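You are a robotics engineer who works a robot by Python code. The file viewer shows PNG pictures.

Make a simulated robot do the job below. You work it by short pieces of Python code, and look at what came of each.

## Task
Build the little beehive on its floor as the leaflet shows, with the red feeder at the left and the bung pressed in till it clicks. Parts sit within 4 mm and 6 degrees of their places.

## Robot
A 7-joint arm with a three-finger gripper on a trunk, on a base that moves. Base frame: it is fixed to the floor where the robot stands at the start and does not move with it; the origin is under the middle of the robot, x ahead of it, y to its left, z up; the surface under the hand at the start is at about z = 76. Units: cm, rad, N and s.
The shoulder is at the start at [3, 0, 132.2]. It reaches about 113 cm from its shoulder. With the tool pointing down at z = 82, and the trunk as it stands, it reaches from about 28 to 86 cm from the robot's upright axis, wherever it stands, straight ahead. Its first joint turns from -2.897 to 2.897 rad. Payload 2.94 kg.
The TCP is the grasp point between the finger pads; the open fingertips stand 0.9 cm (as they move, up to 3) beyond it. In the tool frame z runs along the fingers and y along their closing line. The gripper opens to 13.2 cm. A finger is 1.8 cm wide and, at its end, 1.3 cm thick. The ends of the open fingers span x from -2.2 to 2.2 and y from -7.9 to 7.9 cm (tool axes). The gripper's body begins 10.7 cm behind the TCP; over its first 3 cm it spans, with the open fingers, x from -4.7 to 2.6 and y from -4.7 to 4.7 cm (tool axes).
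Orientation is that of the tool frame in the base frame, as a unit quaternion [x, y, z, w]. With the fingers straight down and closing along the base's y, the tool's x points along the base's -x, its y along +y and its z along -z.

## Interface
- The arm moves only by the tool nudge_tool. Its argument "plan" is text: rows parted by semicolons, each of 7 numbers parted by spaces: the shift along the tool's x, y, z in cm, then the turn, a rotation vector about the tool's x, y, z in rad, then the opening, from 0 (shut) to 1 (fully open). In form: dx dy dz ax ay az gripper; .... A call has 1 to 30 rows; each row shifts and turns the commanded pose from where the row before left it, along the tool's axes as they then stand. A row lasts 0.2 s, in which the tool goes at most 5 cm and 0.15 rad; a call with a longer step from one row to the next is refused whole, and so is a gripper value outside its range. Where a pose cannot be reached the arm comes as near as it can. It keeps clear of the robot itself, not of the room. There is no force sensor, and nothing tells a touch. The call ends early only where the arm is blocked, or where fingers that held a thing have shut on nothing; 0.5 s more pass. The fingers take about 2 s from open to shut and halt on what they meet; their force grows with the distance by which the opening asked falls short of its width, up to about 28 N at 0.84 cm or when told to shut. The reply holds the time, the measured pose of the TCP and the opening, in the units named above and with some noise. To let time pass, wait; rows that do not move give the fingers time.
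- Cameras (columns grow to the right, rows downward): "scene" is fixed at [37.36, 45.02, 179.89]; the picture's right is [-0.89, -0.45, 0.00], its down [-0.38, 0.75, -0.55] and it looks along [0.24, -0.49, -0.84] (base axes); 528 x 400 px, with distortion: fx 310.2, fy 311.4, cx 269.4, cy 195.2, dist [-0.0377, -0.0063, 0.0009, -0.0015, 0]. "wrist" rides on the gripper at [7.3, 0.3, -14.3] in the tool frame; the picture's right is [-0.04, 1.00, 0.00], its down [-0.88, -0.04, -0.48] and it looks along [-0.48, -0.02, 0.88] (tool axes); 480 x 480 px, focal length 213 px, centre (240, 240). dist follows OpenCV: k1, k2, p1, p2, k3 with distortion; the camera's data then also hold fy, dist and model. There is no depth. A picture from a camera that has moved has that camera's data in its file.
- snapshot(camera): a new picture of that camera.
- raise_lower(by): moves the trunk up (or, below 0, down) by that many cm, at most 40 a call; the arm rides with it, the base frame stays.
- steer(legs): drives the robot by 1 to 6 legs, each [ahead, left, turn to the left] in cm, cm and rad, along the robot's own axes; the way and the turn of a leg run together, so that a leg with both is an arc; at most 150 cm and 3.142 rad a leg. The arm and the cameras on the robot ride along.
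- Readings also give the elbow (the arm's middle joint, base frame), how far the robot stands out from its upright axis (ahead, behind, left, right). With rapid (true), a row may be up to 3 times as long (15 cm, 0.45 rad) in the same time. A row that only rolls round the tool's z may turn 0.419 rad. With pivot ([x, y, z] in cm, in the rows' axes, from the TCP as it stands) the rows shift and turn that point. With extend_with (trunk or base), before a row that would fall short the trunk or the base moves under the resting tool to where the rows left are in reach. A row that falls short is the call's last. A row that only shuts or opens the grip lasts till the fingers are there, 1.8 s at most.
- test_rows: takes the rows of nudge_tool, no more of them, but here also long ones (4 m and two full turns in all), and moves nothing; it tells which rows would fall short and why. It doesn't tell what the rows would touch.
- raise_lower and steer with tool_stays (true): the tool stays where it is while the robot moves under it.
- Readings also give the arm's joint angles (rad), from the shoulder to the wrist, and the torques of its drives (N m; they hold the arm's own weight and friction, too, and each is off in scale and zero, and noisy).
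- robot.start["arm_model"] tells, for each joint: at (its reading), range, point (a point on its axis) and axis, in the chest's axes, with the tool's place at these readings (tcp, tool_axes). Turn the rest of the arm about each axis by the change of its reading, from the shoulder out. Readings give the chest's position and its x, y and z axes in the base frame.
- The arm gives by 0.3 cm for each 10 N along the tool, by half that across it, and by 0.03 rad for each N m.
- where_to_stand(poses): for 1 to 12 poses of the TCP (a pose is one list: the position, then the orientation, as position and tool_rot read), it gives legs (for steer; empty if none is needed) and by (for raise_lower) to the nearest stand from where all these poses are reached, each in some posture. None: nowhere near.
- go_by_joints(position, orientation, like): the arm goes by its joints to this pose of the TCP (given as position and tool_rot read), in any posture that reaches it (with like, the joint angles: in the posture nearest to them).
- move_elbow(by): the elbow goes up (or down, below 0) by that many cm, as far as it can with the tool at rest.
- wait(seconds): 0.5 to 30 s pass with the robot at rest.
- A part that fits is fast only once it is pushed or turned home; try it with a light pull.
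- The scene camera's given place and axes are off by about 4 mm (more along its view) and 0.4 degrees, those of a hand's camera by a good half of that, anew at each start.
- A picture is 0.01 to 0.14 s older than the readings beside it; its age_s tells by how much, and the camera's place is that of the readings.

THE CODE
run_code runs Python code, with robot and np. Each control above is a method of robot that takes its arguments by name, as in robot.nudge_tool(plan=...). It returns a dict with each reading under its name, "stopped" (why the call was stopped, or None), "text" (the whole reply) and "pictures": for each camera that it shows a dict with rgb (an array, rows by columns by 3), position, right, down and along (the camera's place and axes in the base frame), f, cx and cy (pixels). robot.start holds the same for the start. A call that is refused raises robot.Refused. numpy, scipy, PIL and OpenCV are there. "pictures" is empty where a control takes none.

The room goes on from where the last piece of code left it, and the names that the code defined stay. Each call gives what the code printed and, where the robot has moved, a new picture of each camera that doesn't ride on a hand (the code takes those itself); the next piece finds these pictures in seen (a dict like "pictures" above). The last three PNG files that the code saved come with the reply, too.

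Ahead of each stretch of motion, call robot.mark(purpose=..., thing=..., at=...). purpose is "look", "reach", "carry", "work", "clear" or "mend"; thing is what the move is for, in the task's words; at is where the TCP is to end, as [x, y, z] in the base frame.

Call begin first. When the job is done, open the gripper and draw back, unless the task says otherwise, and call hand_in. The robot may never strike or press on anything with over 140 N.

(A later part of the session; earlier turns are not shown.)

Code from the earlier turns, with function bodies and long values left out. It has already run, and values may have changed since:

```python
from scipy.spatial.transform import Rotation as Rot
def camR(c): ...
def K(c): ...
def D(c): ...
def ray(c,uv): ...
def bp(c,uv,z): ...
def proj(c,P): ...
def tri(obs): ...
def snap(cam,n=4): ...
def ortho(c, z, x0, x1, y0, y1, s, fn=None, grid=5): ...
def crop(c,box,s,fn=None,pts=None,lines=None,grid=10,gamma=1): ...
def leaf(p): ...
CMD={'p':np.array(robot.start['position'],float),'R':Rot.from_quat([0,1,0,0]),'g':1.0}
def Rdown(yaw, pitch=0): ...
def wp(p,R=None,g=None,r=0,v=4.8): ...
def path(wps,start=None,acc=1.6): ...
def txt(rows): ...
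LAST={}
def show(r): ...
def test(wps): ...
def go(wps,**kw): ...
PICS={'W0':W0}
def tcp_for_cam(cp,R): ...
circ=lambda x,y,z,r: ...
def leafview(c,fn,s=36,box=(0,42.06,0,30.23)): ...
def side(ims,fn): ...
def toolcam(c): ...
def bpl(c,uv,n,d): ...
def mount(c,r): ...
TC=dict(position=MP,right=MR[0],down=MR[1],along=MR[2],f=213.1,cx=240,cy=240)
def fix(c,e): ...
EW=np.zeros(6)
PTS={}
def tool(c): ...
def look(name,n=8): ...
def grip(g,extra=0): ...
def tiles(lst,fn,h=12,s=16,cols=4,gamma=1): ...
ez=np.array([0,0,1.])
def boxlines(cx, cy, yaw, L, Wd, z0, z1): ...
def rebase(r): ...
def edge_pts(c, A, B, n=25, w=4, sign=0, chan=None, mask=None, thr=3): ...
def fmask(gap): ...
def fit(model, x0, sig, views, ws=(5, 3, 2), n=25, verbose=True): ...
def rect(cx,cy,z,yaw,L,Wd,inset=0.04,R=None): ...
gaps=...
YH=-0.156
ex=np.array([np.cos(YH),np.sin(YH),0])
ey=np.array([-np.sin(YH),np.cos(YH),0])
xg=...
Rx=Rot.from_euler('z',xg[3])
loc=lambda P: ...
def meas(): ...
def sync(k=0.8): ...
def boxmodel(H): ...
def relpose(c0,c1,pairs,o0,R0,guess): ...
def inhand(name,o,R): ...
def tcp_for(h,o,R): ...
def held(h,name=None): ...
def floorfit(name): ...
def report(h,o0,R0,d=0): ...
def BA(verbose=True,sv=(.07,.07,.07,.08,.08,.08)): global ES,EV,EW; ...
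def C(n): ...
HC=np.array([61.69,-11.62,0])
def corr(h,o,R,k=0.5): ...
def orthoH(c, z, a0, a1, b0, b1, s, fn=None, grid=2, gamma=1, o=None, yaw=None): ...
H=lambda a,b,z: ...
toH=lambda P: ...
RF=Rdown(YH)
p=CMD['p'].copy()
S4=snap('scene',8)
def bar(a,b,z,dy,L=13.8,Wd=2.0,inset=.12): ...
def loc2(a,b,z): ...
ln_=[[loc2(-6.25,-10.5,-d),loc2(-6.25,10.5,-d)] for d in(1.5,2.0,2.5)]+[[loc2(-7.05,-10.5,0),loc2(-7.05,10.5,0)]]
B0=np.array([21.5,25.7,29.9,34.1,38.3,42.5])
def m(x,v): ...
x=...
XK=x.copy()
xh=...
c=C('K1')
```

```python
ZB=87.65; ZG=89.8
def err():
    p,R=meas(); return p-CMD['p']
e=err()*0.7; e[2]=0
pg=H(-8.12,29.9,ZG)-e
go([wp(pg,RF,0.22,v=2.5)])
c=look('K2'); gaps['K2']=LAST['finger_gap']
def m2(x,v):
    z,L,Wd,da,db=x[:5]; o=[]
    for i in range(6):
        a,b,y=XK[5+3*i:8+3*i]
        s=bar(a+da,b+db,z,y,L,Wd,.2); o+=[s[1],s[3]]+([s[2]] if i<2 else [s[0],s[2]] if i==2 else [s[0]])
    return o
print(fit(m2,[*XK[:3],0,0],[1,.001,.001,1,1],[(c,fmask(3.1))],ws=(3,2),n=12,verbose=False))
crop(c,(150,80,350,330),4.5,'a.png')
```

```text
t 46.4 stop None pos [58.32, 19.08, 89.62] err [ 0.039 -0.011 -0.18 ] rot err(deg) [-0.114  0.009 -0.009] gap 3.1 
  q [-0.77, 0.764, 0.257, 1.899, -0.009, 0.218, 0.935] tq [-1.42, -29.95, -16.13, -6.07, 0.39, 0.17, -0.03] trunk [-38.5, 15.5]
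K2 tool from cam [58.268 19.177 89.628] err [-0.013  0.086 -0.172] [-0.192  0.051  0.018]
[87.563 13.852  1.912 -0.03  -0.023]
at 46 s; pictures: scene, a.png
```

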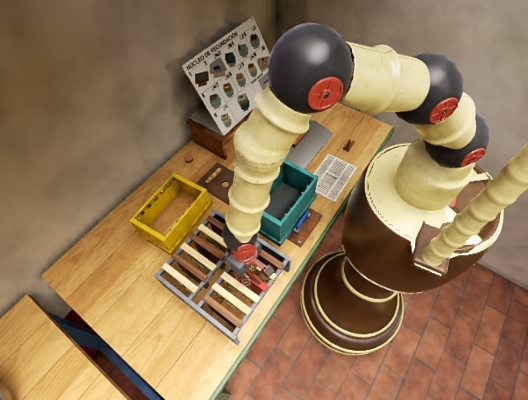

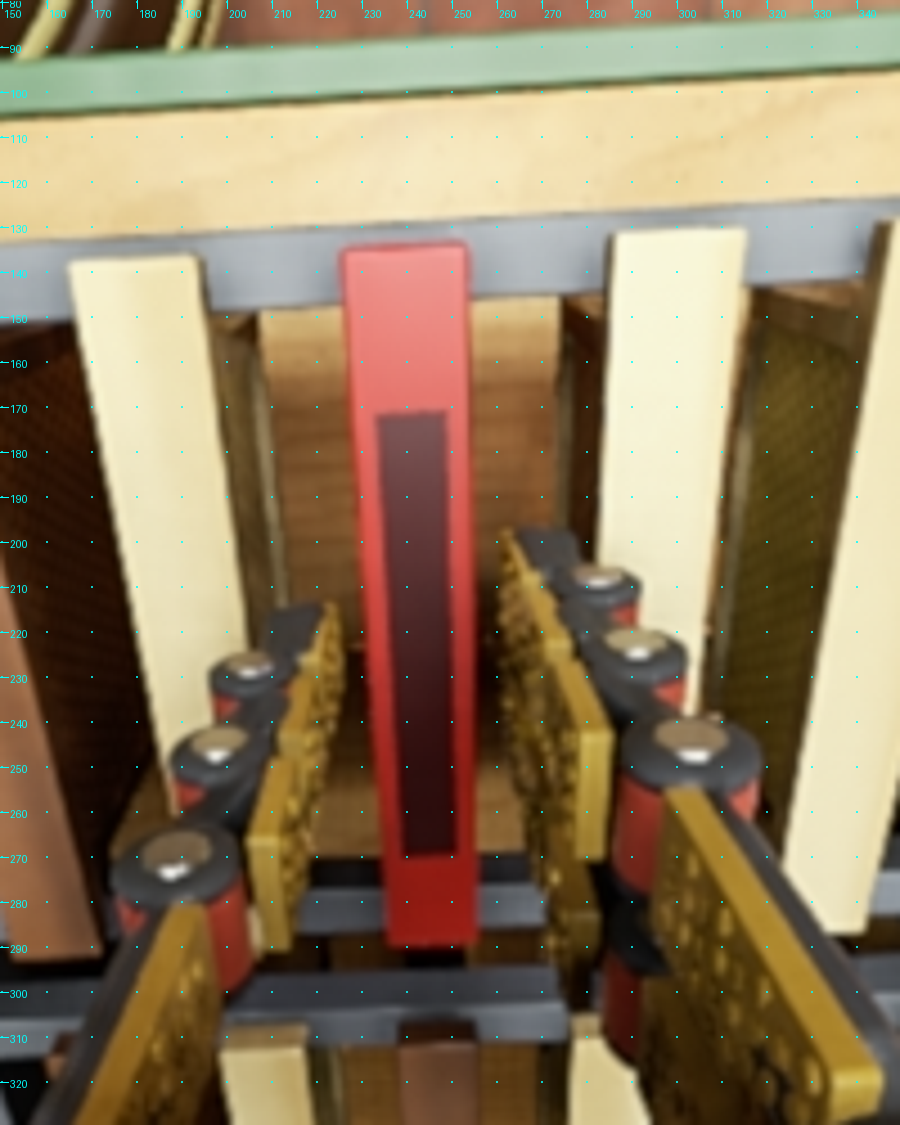

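```python
grip(0.105)
def barinhand(name,z0=2.05,verbose=False):
    t=fix(TC,EW); t['rgb']=PICS[name]['rgb']
    def m(x,v):
        R=Rot.from_euler('zy',[x[3],x[4]]); o=x[:3]; f=lambda a,b:o+R.apply([a,b,0]); L=13.85/2; w=x[5]/2
        return [(f(L,-.6),f(L,.6)),(f(-L,-.6),f(-L,.6)),(f(6.5,w),f(3,w)),(f(6.5,-w),f(2,-w)),(f(-6.5,w),f(-4,w)),(f(-6.5,-w),f(-4,-w))]
    x=fit(m,[0,0,z0,0,0,1.93],[1,1,1,.05,.002,.1],[(t,None)],ws=(4,2),n=10,verbose=verbose); print('bar in hand',x); return x
c=look('K3'); barinhand('K3')
BC=np.array([0.08,0.08])   # green box centre in the hive's axes
robot.mark(purpose='carry',thing='red feeder',at=list(H(0,8.66,94.7)))
p=CMD['p'].copy(); tgt=H(BC[0],BC[1]+8.62,0)
go([wp([p[0],p[1],92],None,v=2),wp([p[0],p[1],108],None,r=5),wp(tgt+ez*108,None,r=2),wp(tgt+ez*106,None)])
c=look('K4'); gaps['K4']=LAST['finger_gap']; bh=barinhand('K4')
def rimfit(name,z,inner=True):
    x=fit(lambda x,v:rect(*x[:4],24.0,15.62)+(rect(*x[:4],20.95,14.05) if inner else []),[*H(*BC,0)[:2],z,YH],[1,1,1,.1],[(C(name),fmask(LAST['finger_gap']))],ws=(3,1.5),verbose=False)
    print('rim',toH(x[:3]),np.degrees(x[3]-YH)); return x
xh=rimfit('K4',91.7)
PICS['S5']=snap('scene')
side([crop(c,(100,100,400,360),3.2,grid=20,gamma=.7),crop(C('S5'),(220,150,320,260),7,gamma=.7)],'a.png')
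```

```text
t 47.9 stop None pos [58.3, 19.04, 89.65] err [ 0.019 -0.051 -0.15 ] rot err(deg) [-0.22   0.132 -0.009] gap 1.98 
  q [-0.77, 0.764, 0.257, 1.899, -0.01, 0.222, 0.937] tq [-1.87, -29.43, -16.41, -5.85, 0.29, 0.22, -0.03] trunk [-38.5, 15.5]
K3 tool from cam [58.251 19.263 89.621] err [-0.03   0.172 -0.179] [-0.235  0.195 -0.01 ]
bar in hand [-0.12  -0.024  2.117  0.001 -0.     1.927]
t 50.8 stop None pos [63.03, -2.86, 105.91] err [-0.091  0.178 -0.09 ] rot err(deg) [-0.334  0.141 -0.009] gap 1.98 
  q [-0.309, 0.339, 0.239, 2.178, -0.01, 0.386, 0.476] tq [-1.12, -22.6, -15.43, -7.75, 0.37, 0.12, -0.04] trunk [-38.5, 15.5]
K4 tool from cam [ 63.106  -2.742 106.049] err [-0.015  0.296  0.049] [-0.283  0.143  0.045]
bar in hand [ 0.182 -0.004  1.825  0.005  0.     1.959]
rim [ 0.154  0.181 91.819] 0.15565103794361748
at 51 s; pictures: scene, a.png
```

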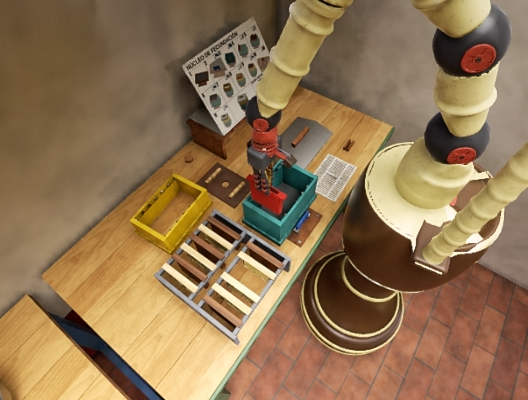

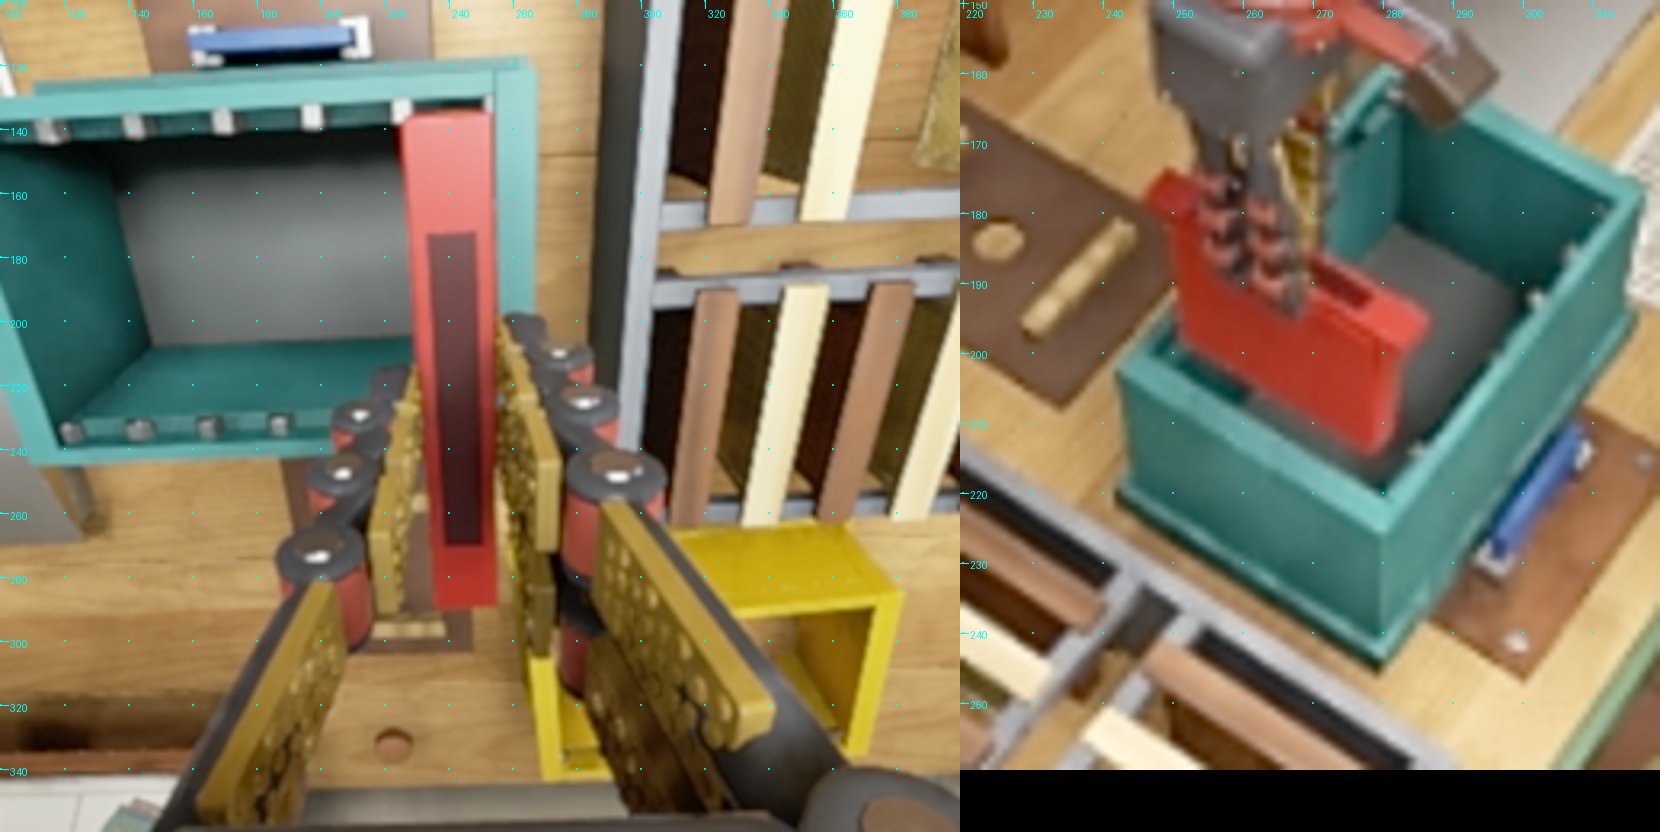

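```python
def vprof(name,u,v0,v1):
    a=PICS[name]['rgb'].astype(float)[v0:v1,u-3:u+4].mean(1); g=np.linalg.norm(np.diff(a,axis=0),axis=1); i=np.argmax(g[1:-1])+1
    w=g[i-1:i+2]; return round(v0+i+.5+(w[2]-w[0])/w.sum(),2)
for n in('K2','K3','K4'): print(n,vprof(n,240,130,139),vprof(n,241,166,178),vprof(n,244,264,275),vprof(n,245,284,294))
def framelines(o,R,Hh=10.6,Lb=11.2,w=1.95):
    out=[]
    for s in(-1,1):
        P=[(-6.92,0),(6.92,0),(6.92,-.95),(Lb/2,-.95),(Lb/2,-Hh),(-Lb/2,-Hh),(-Lb/2,-.95),(-6.92,-.95),(-6.92,0)]
        out.append(o+R.apply([[a,s*w/2,z] for a,z in P]))
    return out
p,R=meas(); hf=(np.array([-0.12,0,2.1]),Rdown(0).inv()); o,Ro=held(hf)
side([crop(C('S5'),(240,165,295,225),14,gamma=.7,lines=framelines(o,Ro)),crop(C('S5'),(240,165,295,225),14,gamma=.7)],'a.png')
```

```text
K2 133.56 171.31 269.64 289.76
K3 136.29 172.41 270.29 290.31
K4 134.4 172.44 270.3 290.3
at 51 s; pictures: a.png
```

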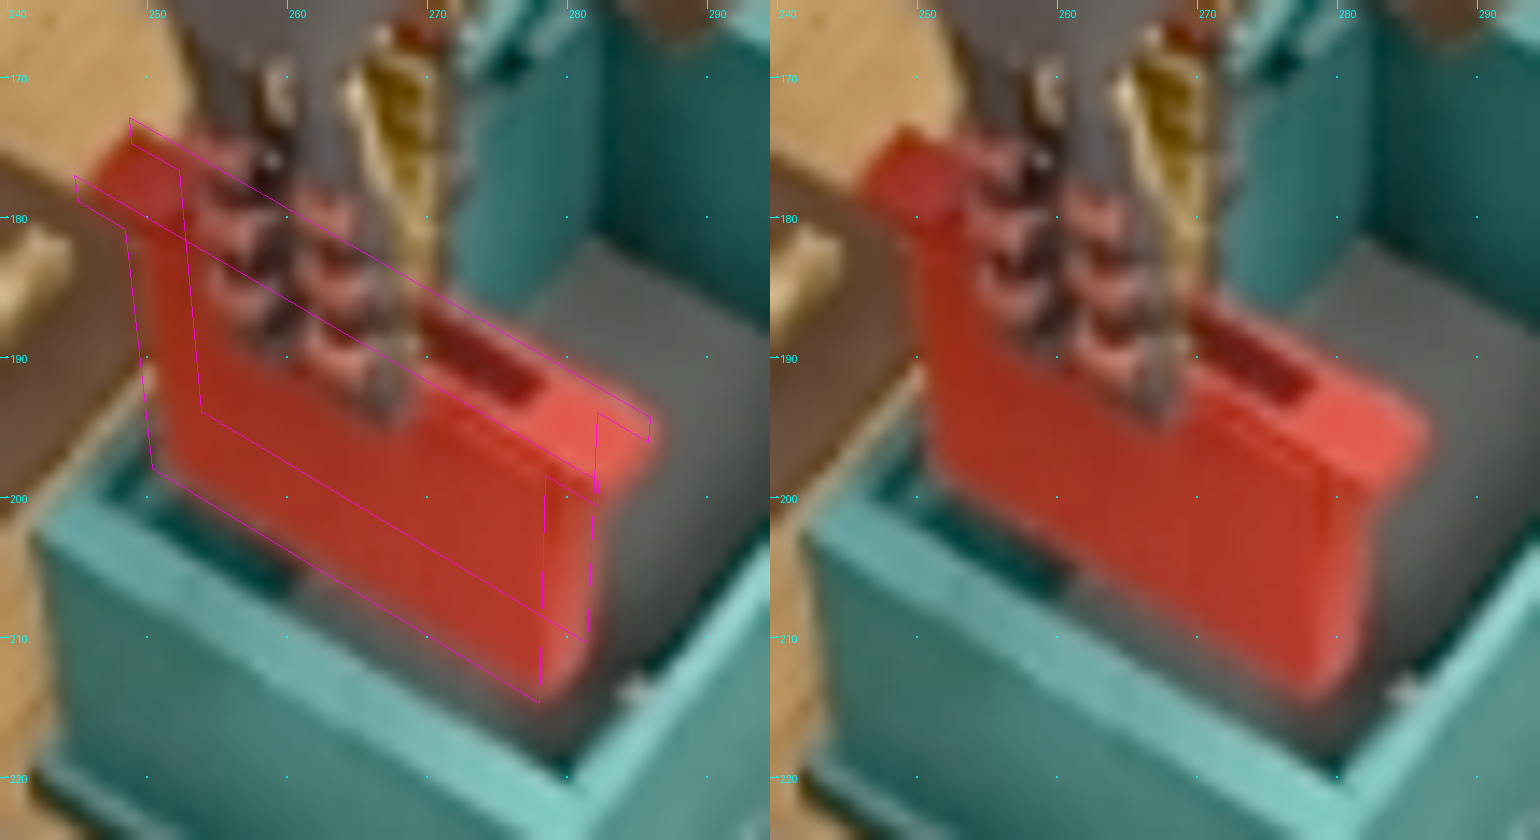

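```python
BC=np.array([0.12,0.15])
p=CMD['p']+0.06*ex-0.13*ey
go([wp([p[0],p[1],104.5],None,v=2.5),wp([p[0],p[1],95.5],None,v=2.5)])
c=look('K5'); xh=rimfit('K5',91.75); print(toH(meas()[0]))
t=fix(TC,EW); print(bp(t,(240,134.6),2.06),bp(t,(245,290.3),2.06))
pt_,Rt_=tool(PICS['K5']); print('bar ends',toH(pt_+Rt_.apply(bp(t,(239.7,134.6),2.06))),toH(pt_+Rt_.apply(bp(t,(245,290.3),2.06))))
side([crop(c,(190,110,290,170),8,gamma=.7),crop(c,(200,180,300,320),7,gamma=.7)],'a.png')
```

```text
t 52.5 stop None pos [63.13, -3.07, 95.48] err [-0.03   0.106 -0.02 ] rot err(deg) [-0.237 -0.096 -0.009] gap 1.98 
  q [-0.304, 0.527, 0.351, 2.087, -0.017, 0.169, 0.478] tq [-1.66, -25.08, -15.27, -5.16, 0.37, 0.32, -0.02] trunk [-38.5, 15.5]
K5 tool from cam [63.126 -2.912 95.579] err [-0.034  0.264  0.079] [-0.085  0.022  0.055]
rim [ 0.124  0.227 91.787] 0.11650094863458979
[ 0.08   8.748 95.53 ]
[6.835 0.038 2.06 ] [-7.016 -0.067  2.06 ]
bar ends [-6.77   8.834 93.52 ] [ 7.081  8.763 93.518]
at 53 s; pictures: scene, a.png
```

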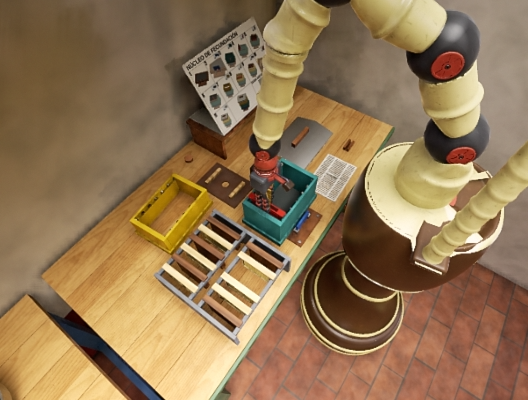

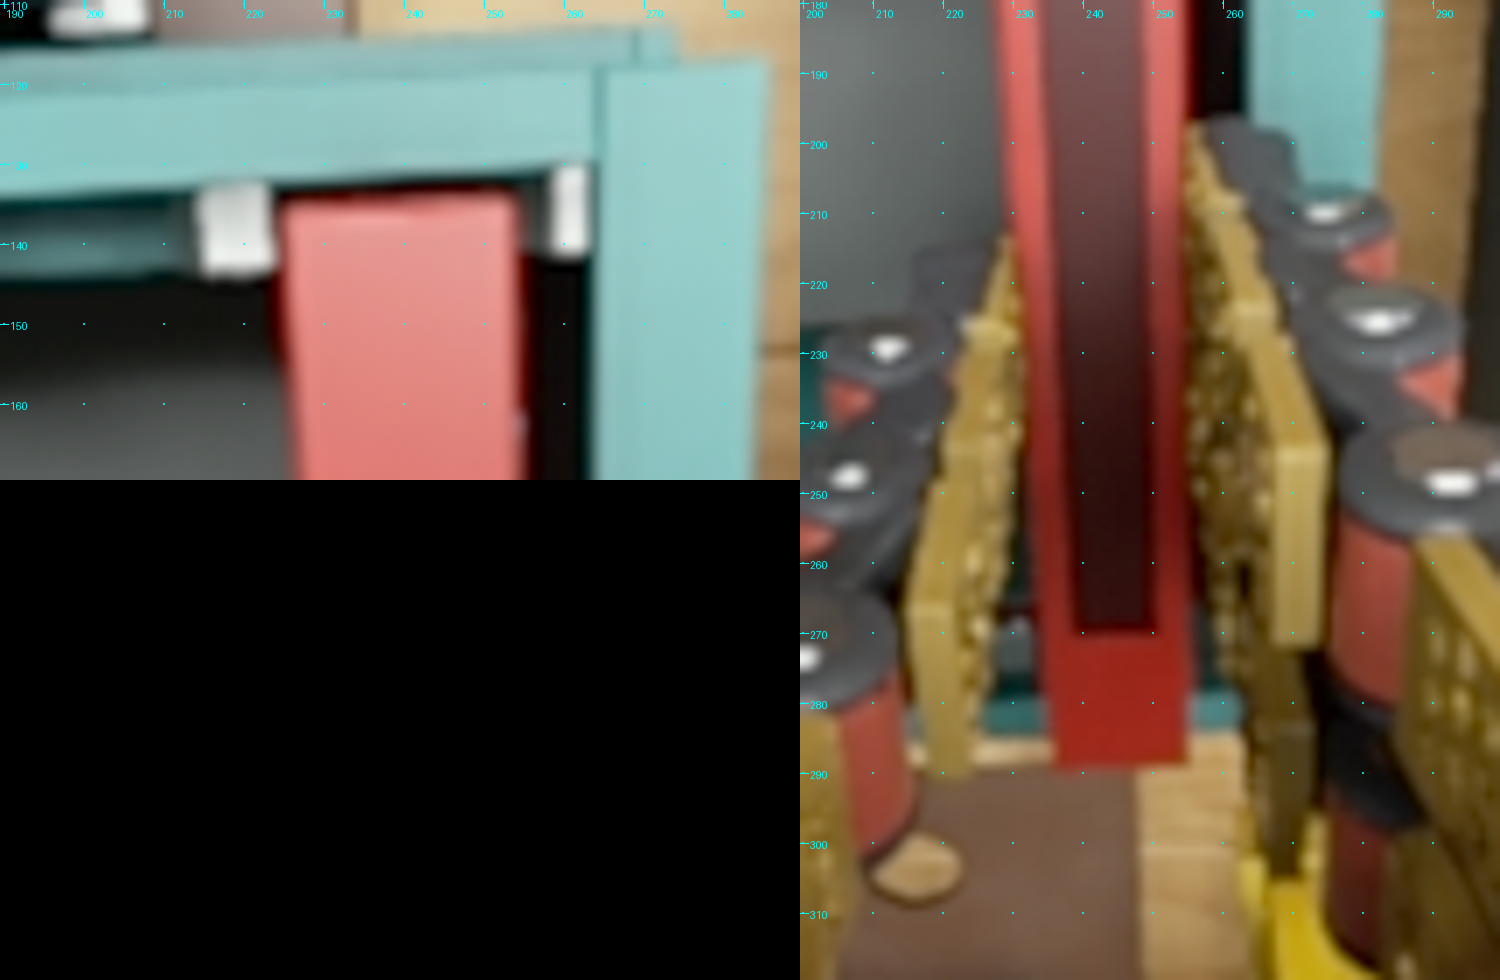

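```python
p=CMD['p']-0.02*ex+0.07*ey-0.8*ez
go([wp(p,None,v=.6)]); c=look('K6'); A=crop(c,(190,110,290,170),7,gamma=.7)
grip(0.19); c=look('K7'); B=crop(c,(190,110,300,320),5,gamma=.7)
side([A,B],'a.png')
```

```text
t 53.3 stop None pos [63.13, -2.94, 94.79] err [-0.021  0.164  0.09 ] rot err(deg) [-0.123 -0.105 -0.009] gap 1.98 
  q [-0.305, 0.543, 0.358, 2.077, -0.014, 0.159, 0.476] tq [-2.55, -24.36, -14.42, -4.63, 0.3, 0.21, 0.0] trunk [-38.5, 15.5]
K6 tool from cam [63.295 -2.893 94.821] err [0.144 0.211 0.121] [-0.149  0.025  0.015]
t 54.3 stop None pos [63.16, -3.03, 94.78] err [0.009 0.074 0.08 ] rot err(deg) [-0.114  0.009  0.106] gap 2.42 
  q [-0.304, 0.545, 0.356, 2.075, -0.009, 0.162, 0.468] tq [-2.31, -22.81, -13.92, -5.38, 0.35, 0.06, 0.03] trunk [-38.5, 15.5]
K7 tool from cam [63.332 -2.986 94.829] err [0.181 0.117 0.129] [-0.114  0.112 -0.002]
at 54 s; pictures: scene, a.png
```

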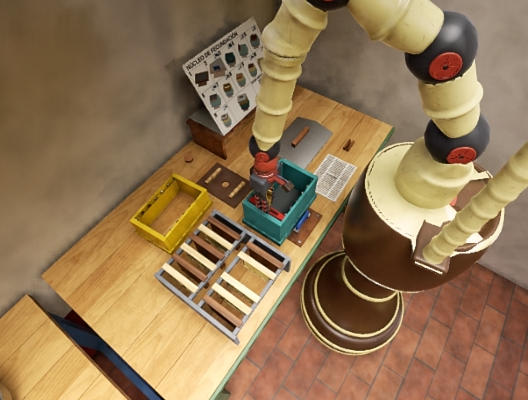

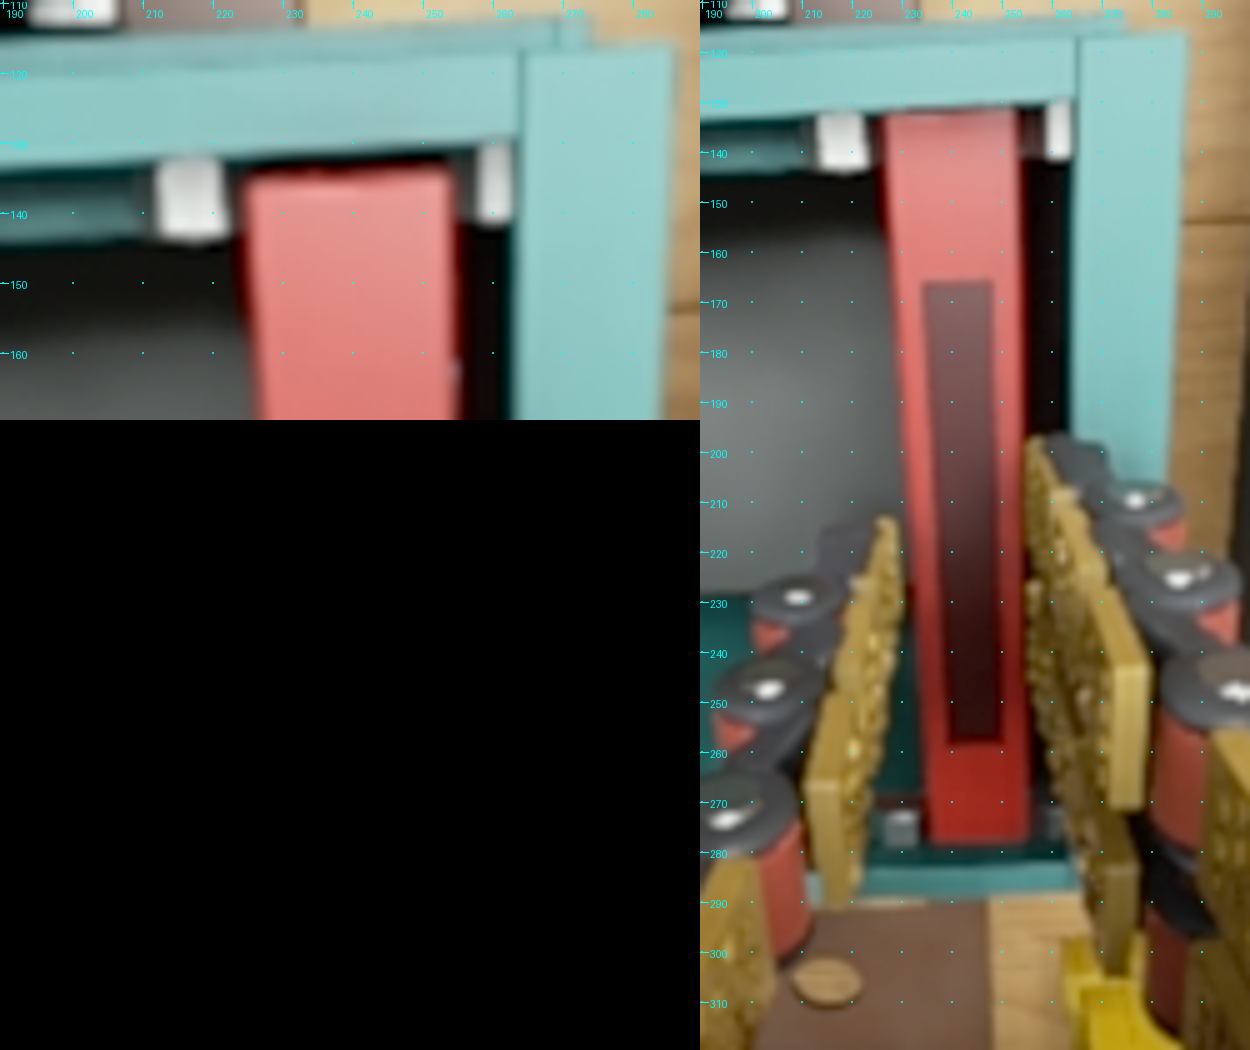

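```python
c2,c7=C('K2'),C('K7'); Lr=np.linalg.norm(bp(c2,(241,171.3),87.6)-bp(c2,(244,269.6),87.6))
for z in(91,91.2,91.4): print(z,Lr,np.linalg.norm(bp(c7,(241,165.8),z)-bp(c7,(244,258.3),z)),toH((bp(c7,(241.2,165.8),z)+bp(c7,(244.3,258.3),z))/2))
def m3(x,v):
    o=[]
    for i in range(6):
        a,b,y=x[2+3*i:5+3*i]
        if v==0: s=bar(a,b,87.62,y,13.85,1.93,.2); o+=[s[1]]+([s[2]] if i<2 else [s[0],s[2]] if i==2 else [s[0]])
        elif v==1: s=bar(a,b,87.62,y,13.85,1.93,.2); o+=[s[1],s[0]]
        else: s=bar(a+x[0],b+x[1],87.62,y,13.85,1.93,.2); s2=bar(a+x[0],b+x[1],86.62,y,13.85,1.93,.2); o+=[s[1],s[2],s2[0]]
    return o
XB=fit(m3,[-.167,-.155]+[k for b in B0 for k in(9.0,b,0)],[.1,.1]+[1,1,.02]*6,[(C('K1'),fmask(3.1)),(C('K4'),fmask(2)),(C('S'),None)],ws=(2.5,1.5),n=12,verbose=False); print(XB[:2],XB[2:].reshape(6,3))
FR={('f',i):XK[5+3*i:8+3*i] for i in range(6)}; FR.update({('b',i):XB[2+3*i:5+3*i] for i in range(6)})
```

```text
91 8.883245167380998 8.899359331181682 [ 0.215  8.782 91.   ]
91.2 8.883245167380998 8.800533260288962 [ 0.134  8.783 91.2  ]
91.4 8.883245167380998 8.701707189396256 [ 0.053  8.785 91.4  ]
[-0.114 -0.21 ] [[ 8.773 21.644 -0.001]
 [ 8.789 25.87   0.   ]
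 [ 8.755 29.994 -0.002]
 [ 8.832 34.281  0.001]
 [ 8.805 38.448  0.   ]
 [ 8.794 42.666  0.002]]
at 54 s; pictures: none, as the robot has not moved
```

```python
BIAS=np.array([0.0,0.12,0.0]); BC=np.array([0.12,0.19]); SL=[8.63,5.2,1.735,-1.735,-5.2,-8.63]
ZG=89.75; NF=[0]
def reach_frame(key,thing,zsafe,zg=None):
    a,b,y=FR[key]; pg=H(a,b,ZG if zg is None else zg)-BIAS; p=CMD['p'].copy(); NF[0]+=1
    robot.mark(purpose='reach',thing=thing,at=list(pg))
    go([wp(p+ez*1.2,None,None,v=1.2),wp([p[0],p[1],zsafe],RF,None,r=2.5),wp([pg[0],pg[1],zsafe],RF,0.235,r=min(6,zsafe-94)),wp(pg+ez*2.5,RF,0.235,v=3.5),wp(pg,RF,0.235,v=1.6)])
    n='P%d'%NF[0]; c=look(n); return barinhand(n),crop(c,(190,110,300,320),4,gamma=.7)
def carry_frame(bh,slot,thing,zrim,depth,db=0):
    grip(0.105); assert 1.7<LAST['finger_gap']<2.3
    p=CMD['p'].copy(); tgt=H(BC[0]+bh[0],BC[1]+SL[slot]+db,0)-BIAS; zin=zrim+depth+2.1
    robot.mark(purpose='carry',thing=thing,at=list(tgt+ez*(zrim+1.4)))
    go([wp(p+ez*1.5,None,v=2),wp([p[0],p[1],zin+5],None,r=6),wp(tgt+ez*(zin+5),None,r=3.2),wp(tgt+ez*(zin+.5),None,v=1.8),wp(tgt+ez*(zrim+3.7),None,v=2.8)])
    n='Q%d'%NF[0]; c=look(n); xh=rimfit(n,zrim); pt_,Rt_=tool(PICS[n])
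    off=toH(pt_+Rt_.apply([bh[0],0,bh[2]]))-toH(xh[:3])-[0,SL[slot],0]; print('bar off slot',off)
    return off,crop(c,(170,110,310,320),5,gamma=.7)
bh,A=reach_frame(('f',0),'dark brood frame',99)
A.save('a.png')
```

```text
t 56.8 stop None pos [57.17, 10.83, 89.58] err [ 0.128  0.085 -0.17 ] rot err(deg) [-0.114  0.009  0.106] gap 3.05 
  q [-0.653, 0.644, 0.419, 1.976, -0.002, 0.099, 0.81] tq [-1.43, -25.96, -14.57, -3.92, 0.35, 0.22, -0.02] trunk [-38.5, 15.5]
P1 tool from cam [57.05  10.831 89.618] err [ 0.009  0.087 -0.132] [-0.118  0.04  -0.014]
bar in hand [-0.007  0.042  2.003 -0.003 -0.     1.931]
at 57 s; pictures: scene, a.png
```

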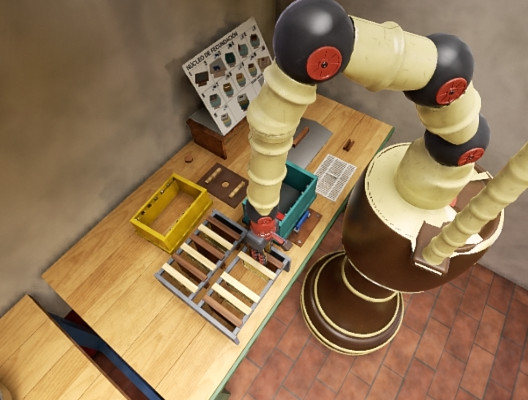

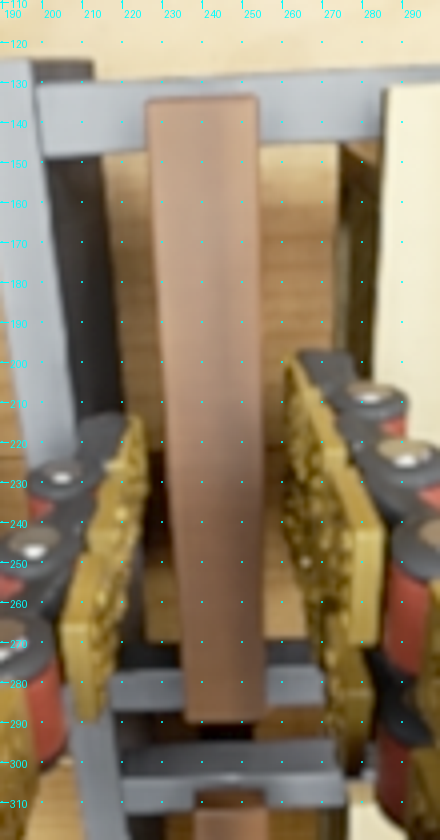

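```python
off,A=carry_frame(bh,1,'dark brood frame',91.8,10.7,-0.05); A.save('a.png')
```

```text
t 58.5 stop None pos [57.12, 10.82, 89.53] err [ 0.078  0.075 -0.22 ] rot err(deg) [-0.211  0.246  0.106] gap 1.99 
  q [-0.653, 0.646, 0.419, 1.974, -0.005, 0.101, 0.815] tq [-1.77, -26.85, -15.66, -4.37, 0.37, 0.22, -0.06] trunk [-38.5, 15.5]
t 62.1 stop None pos [62.75, -6.37, 95.48] err [ 0.119  0.112 -0.02 ] rot err(deg) [-0.211  0.246  0.106] gap 1.99 
  q [-0.229, 0.463, 0.45, 2.059, -0.007, 0.166, 0.391] tq [-1.19, -24.31, -15.33, -4.88, 0.39, 0.17, -0.04] trunk [-38.5, 15.5]
Q1 tool from cam [62.749 -6.363 95.536] err [0.118 0.119 0.036] [-0.089  0.21   0.054]
rim [ 0.111  0.147 91.842] 0.18496782020089533
bar off slot [0.119 0.007 1.69 ]
at 62 s; pictures: scene, a.png
```

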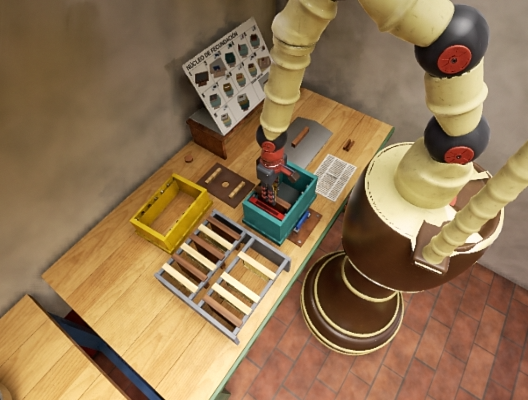

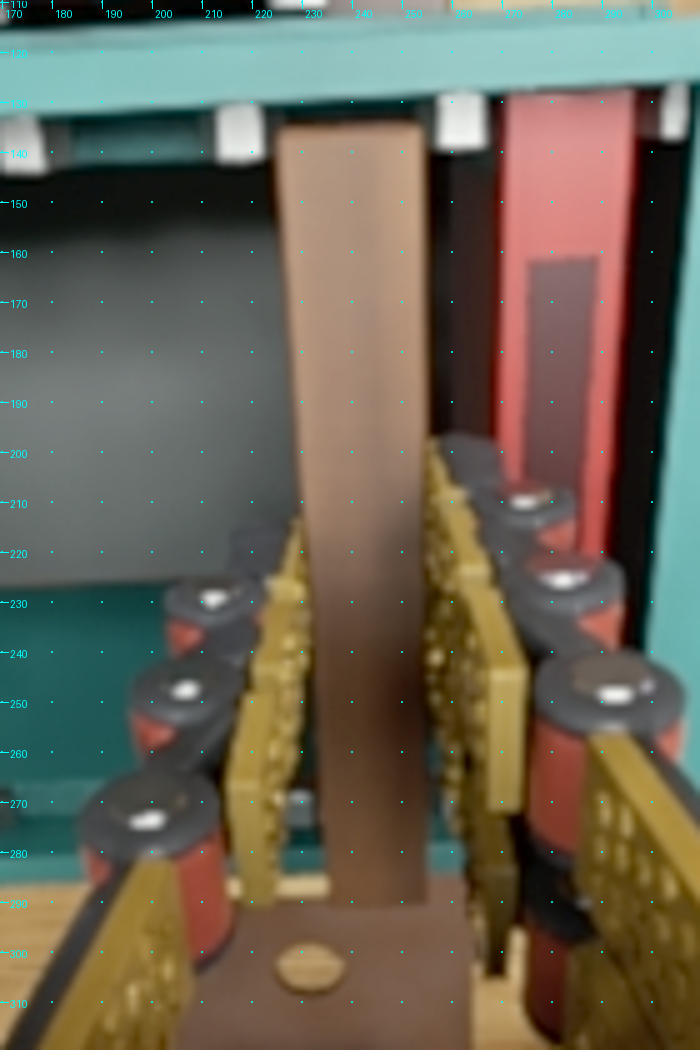

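```python
def seat(off,dz=None,db=-0.06):
    p=CMD['p']-off[0]*ex+(db-off[1])*ey; dz=off[2]+0.7 if dz is None else dz
    go([wp(p-ez*0.45,None,v=.7,r=.2),wp(p-ez*dz,None,v=.8)]); c=look('R%d'%NF[0]); return crop(c,(170,110,310,320),4,gamma=.7)
def letgo(db=-0.09):
    r=robot.nudge_tool(plan=txt([[0,0,0,0,0,0,0.183]])); CMD['g']=0.183; show(r)
    c=look('U%d'%NF[0]); return crop(c,(170,110,310,320),4,gamma=.7)
A=seat(off); A.save('a.png')
```

```text
t 63.3 stop None pos [62.46, -6.47, 93.14] err [-0.043  0.06   0.03 ] rot err(deg) [0.036 0.457 0.106] gap 1.99 
  q [-0.227, 0.51, 0.473, 2.032, 0.016, 0.129, 0.367] tq [-0.73, -22.97, -14.24, -5.18, 0.37, 0.04, -0.02] trunk [-38.6, 15.4]
R1 tool from cam [62.523 -6.291 93.048] err [ 0.02   0.238 -0.062] [0.016 0.493 0.256]
at 63 s; pictures: scene, a.png
```

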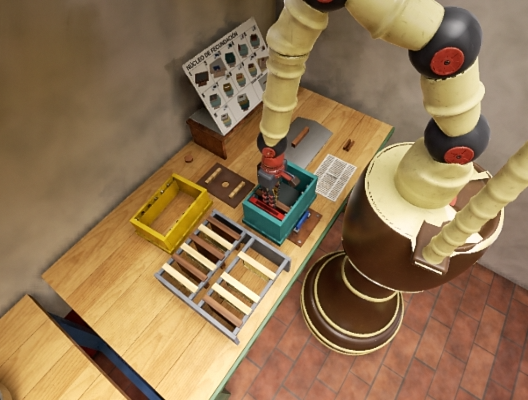

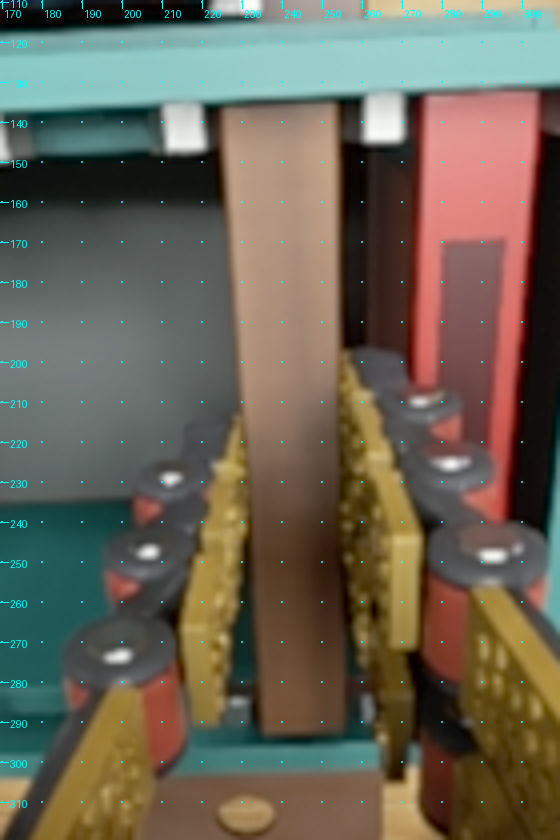

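```python
def letgo(db=-0.08):
    r=robot.nudge_tool(plan=txt([[0,db/2,0,0,0,0,0.183],[0,db/2,0,0,0,0,0.183]])); CMD['g']=0.183; CMD['p']=CMD['p']+CMD['R'].apply([0,db,0]); show(r)
    c=look('U%d'%NF[0]); return crop(c,(170,110,310,320),4,gamma=.7)
robot.mark(purpose='clear',thing='dark brood frame',at=list(CMD['p']+ez*6))
A=letgo(); A.save('a.png')
```

```text
t 64.3 stop None pos [62.64, -6.54, 93.11] err [0.149 0.069 0.   ] rot err(deg) [ 0.114 -0.009  0.106] gap 2.43 
  q [-0.225, 0.508, 0.476, 2.035, 0.023, 0.117, 0.358] tq [-1.34, -24.57, -14.7, -4.26, 0.33, 0.14, -0.1] trunk [-38.6, 15.4]
U1 tool from cam [62.542 -6.564 93.036] err [ 0.051  0.044 -0.074] [0.104 0.175 0.214]
at 64 s; pictures: scene, a.png
```

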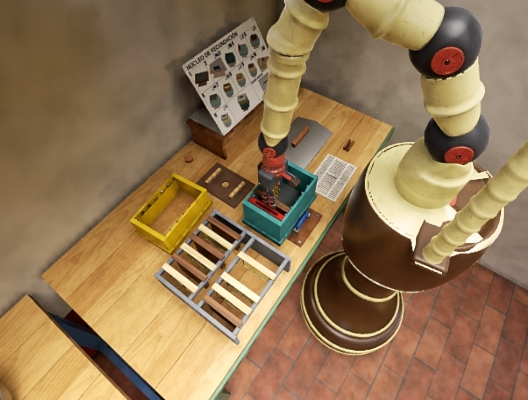

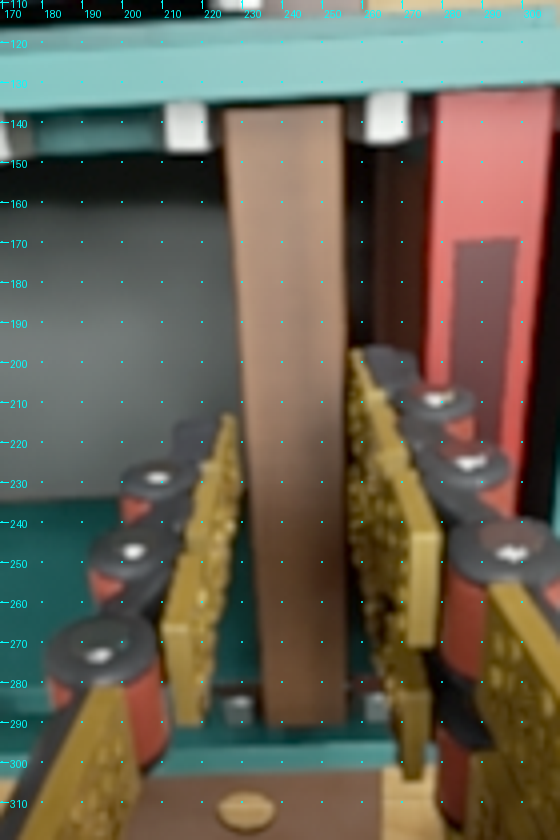

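```python
BIAS=np.array([0.07,0.11,0.0]); BC=np.array([0.12,0.17])
bh,A=reach_frame(('b',0),'dark brood frame',99)
assert abs(bh[1])<0.3 and 1.7<bh[2]<2.3 and abs(bh[0])<0.4
off,B=carry_frame(bh,2,'dark brood frame',91.8,10.7,-0.1)
side([A,B,crop(C('Q2'),(250,110,390,320),5,gamma=.7)],'a.png')
```

```text
t 67.0 stop None pos [73.77, 8.43, 89.63] err [ 0.12   0.142 -0.12 ] rot err(deg) [-0.123 -0.105  0.22 ] gap 3.02 
  q [-0.44, 0.766, 0.368, 1.637, -0.005, 0.363, 0.6] tq [-1.45, -31.3, -18.26, -7.39, 0.38, 0.15, -0.05] trunk [-38.6, 15.4]
P2 tool from cam [73.799  8.49  89.64 ] err [ 0.15   0.202 -0.11 ] [-0.07   0.015  0.114]
bar in hand [-0.197 -0.012  2.174 -0.002 -0.     1.923]
t 68.5 stop None pos [73.44, 8.39, 89.66] err [-0.21   0.102 -0.09 ] rot err(deg) [-0.114  0.009  0.22 ] gap 2.0 
  q [-0.442, 0.766, 0.368, 1.639, -0.007, 0.365, 0.604] tq [-1.92, -31.46, -19.27, -7.58, 0.39, 0.31, -0.09] trunk [-38.6, 15.4]
t 72.4 stop None pos [61.83, -9.78, 95.47] err [ 0.006  0.155 -0.03 ] rot err(deg) [-0.114  0.009  0.22 ] gap 2.0 
  q [-0.152, 0.433, 0.482, 2.082, -0.021, 0.141, 0.328] tq [-2.17, -23.21, -14.64, -4.72, 0.2, 0.2, 0.02] trunk [-38.6, 15.4]
Q2 tool from cam [61.838 -9.819 95.444] err [ 0.014  0.116 -0.056] [-0.257  0.02   0.099]
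rim [ 0.129  0.13  91.739] 0.19439623688518193
bar off slot [-0.065 -0.073  1.53 ]
at 72 s; pictures: scene, a.png
```

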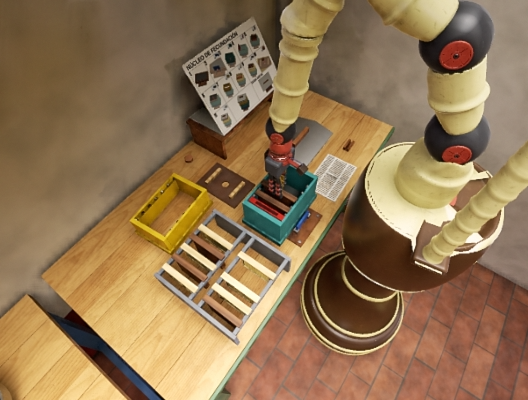

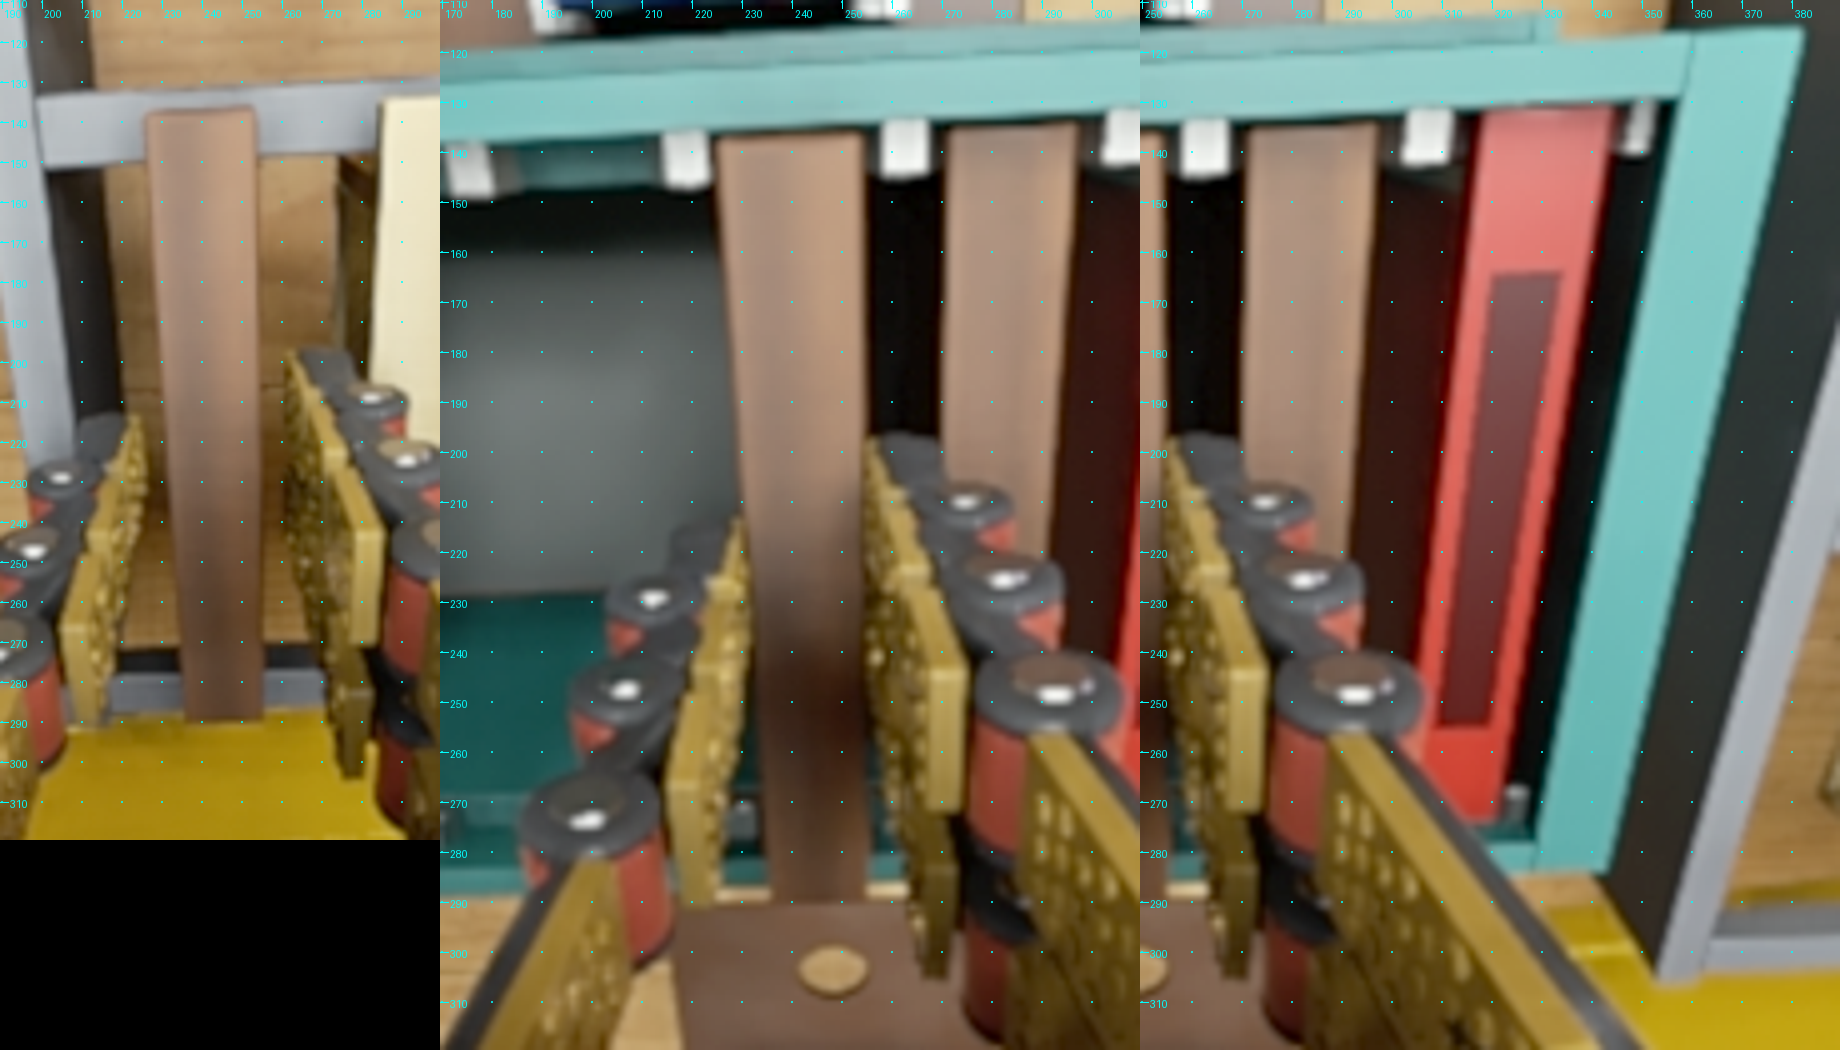

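```python
A=seat(off,off[2]+0.63,db=-0.09)
robot.mark(purpose='clear',thing='dark brood frame',at=list(CMD['p']+ez*6))
B=letgo(-0.1); side([A,B],'a.png')
```

```text
t 73.4 stop None pos [61.85, -9.89, 93.23] err [-0.035  0.072 -0.11 ] rot err(deg) [-0.114  0.009  0.22 ] gap 2.0 
  q [-0.152, 0.478, 0.504, 2.053, -0.028, 0.105, 0.335] tq [-2.21, -23.96, -14.76, -4.15, 0.18, 0.25, 0.05] trunk [-38.6, 15.4]
R2 tool from cam [61.975 -9.761 93.317] err [ 0.09   0.201 -0.023] [-0.242  0.074  0.135]
t 74.4 stop None pos [61.79, -9.93, 93.27] err [-0.079  0.131 -0.07 ] rot err(deg) [-0.22   0.132  0.106] gap 2.42 
  q [-0.15, 0.478, 0.504, 2.053, -0.033, 0.106, 0.337] tq [-1.51, -23.83, -14.76, -4.45, 0.33, 0.13, -0.03] trunk [-38.6, 15.4]
U2 tool from cam [61.831 -9.932 93.322] err [-0.038  0.129 -0.018] [-0.325  0.21   0.131]
at 74 s; pictures: scene, a.png
```

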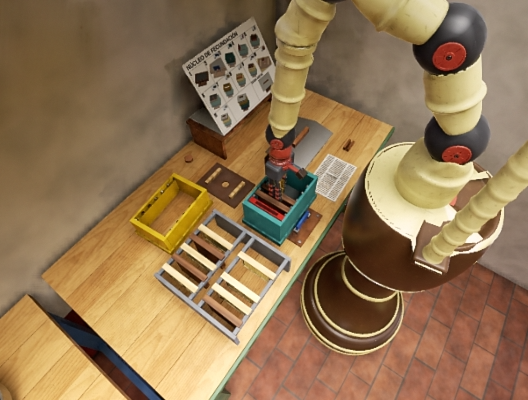

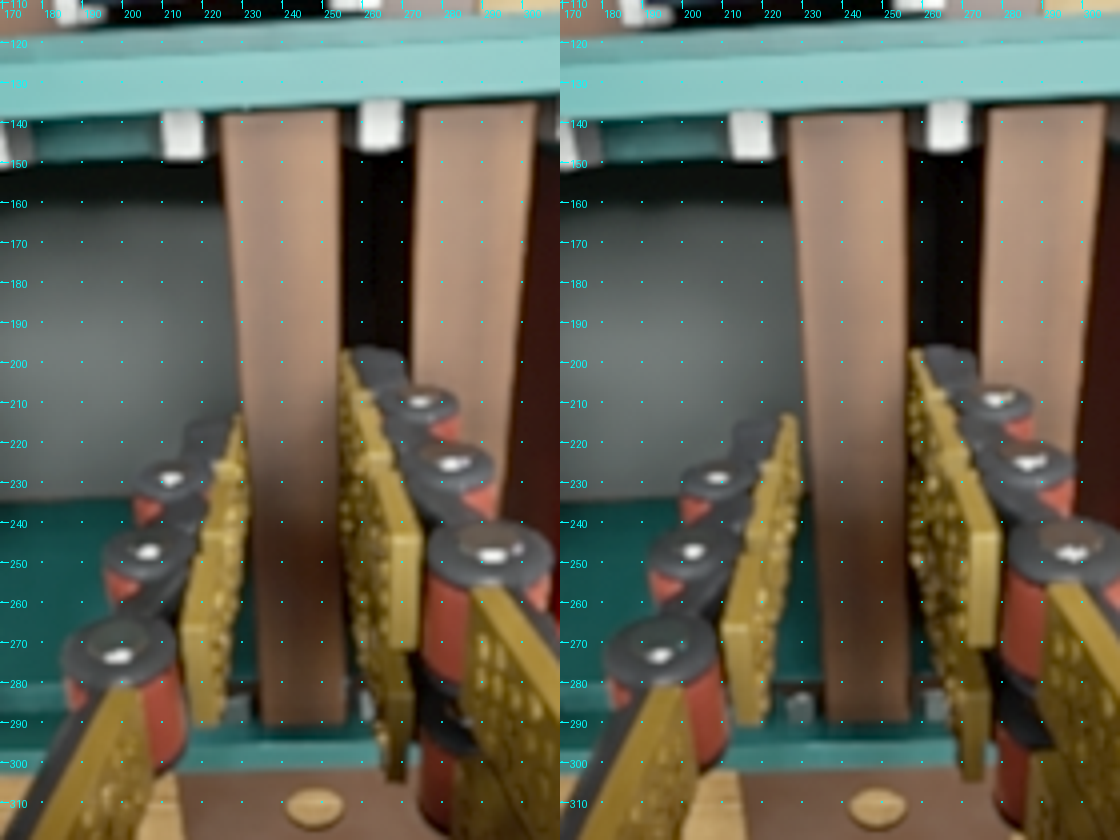

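```python
BIAS=np.array([0.05,0.13,0.0]); BC=np.array([0.13,0.15])
bh,A=reach_frame(('b',2),'dark brood frame',99)
assert abs(bh[1])<0.3 and 1.7<bh[2]<2.3 and abs(bh[0])<0.4
off,B=carry_frame(bh,3,'dark brood frame',91.8,10.7,-0.09)
side([A,crop(C('Q3'),(170,110,440,320),4.5,gamma=.7)],'a.png')
```

```text
t 77.5 stop None pos [74.88, 16.66, 89.66] err [-0.069  0.14  -0.09 ] rot err(deg) [-0.123 -0.105  0.106] gap 3.19 
  q [-0.553, 0.838, 0.342, 1.492, -0.009, 0.464, 0.716] tq [-1.29, -34.29, -19.94, -9.02, 0.42, 0.14, 0.01] trunk [-38.6, 15.4]
P3 tool from cam [74.906 16.735 89.577] err [-0.043  0.215 -0.173] [-0.236 -0.013  0.086]
bar in hand [-0.217  0.036  2.094  0.002 -0.     1.941]
t 79.1 stop None pos [74.83, 16.76, 89.62] err [-0.119  0.24  -0.13 ] rot err(deg) [-0.237 -0.096  0.106] gap 2.01 
  q [-0.555, 0.84, 0.34, 1.489, -0.01, 0.468, 0.721] tq [-1.84, -33.72, -20.05, -8.79, 0.43, 0.23, -0.12] trunk [-38.6, 15.4]
t 83.3 stop None pos [61.28, -13.34, 95.41] err [-0.013  0.051 -0.09 ] rot err(deg) [-0.096  0.237 -0.009] gap 2.01 
  q [-0.063, 0.356, 0.599, 2.033, -0.005, 0.152, 0.225] tq [-1.96, -22.66, -15.1, -4.92, 0.24, 0.14, 0.04] trunk [-38.6, 15.4]
Q3 tool from cam [ 61.441 -13.337  95.618] err [0.147 0.054 0.118] [-0.155  0.127  0.073]
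rim [ 0.181  0.082 91.93 ] 0.22789812460237338
bar off slot [ 0.053 -0.088  1.593]
at 83 s; pictures: scene, a.png
```

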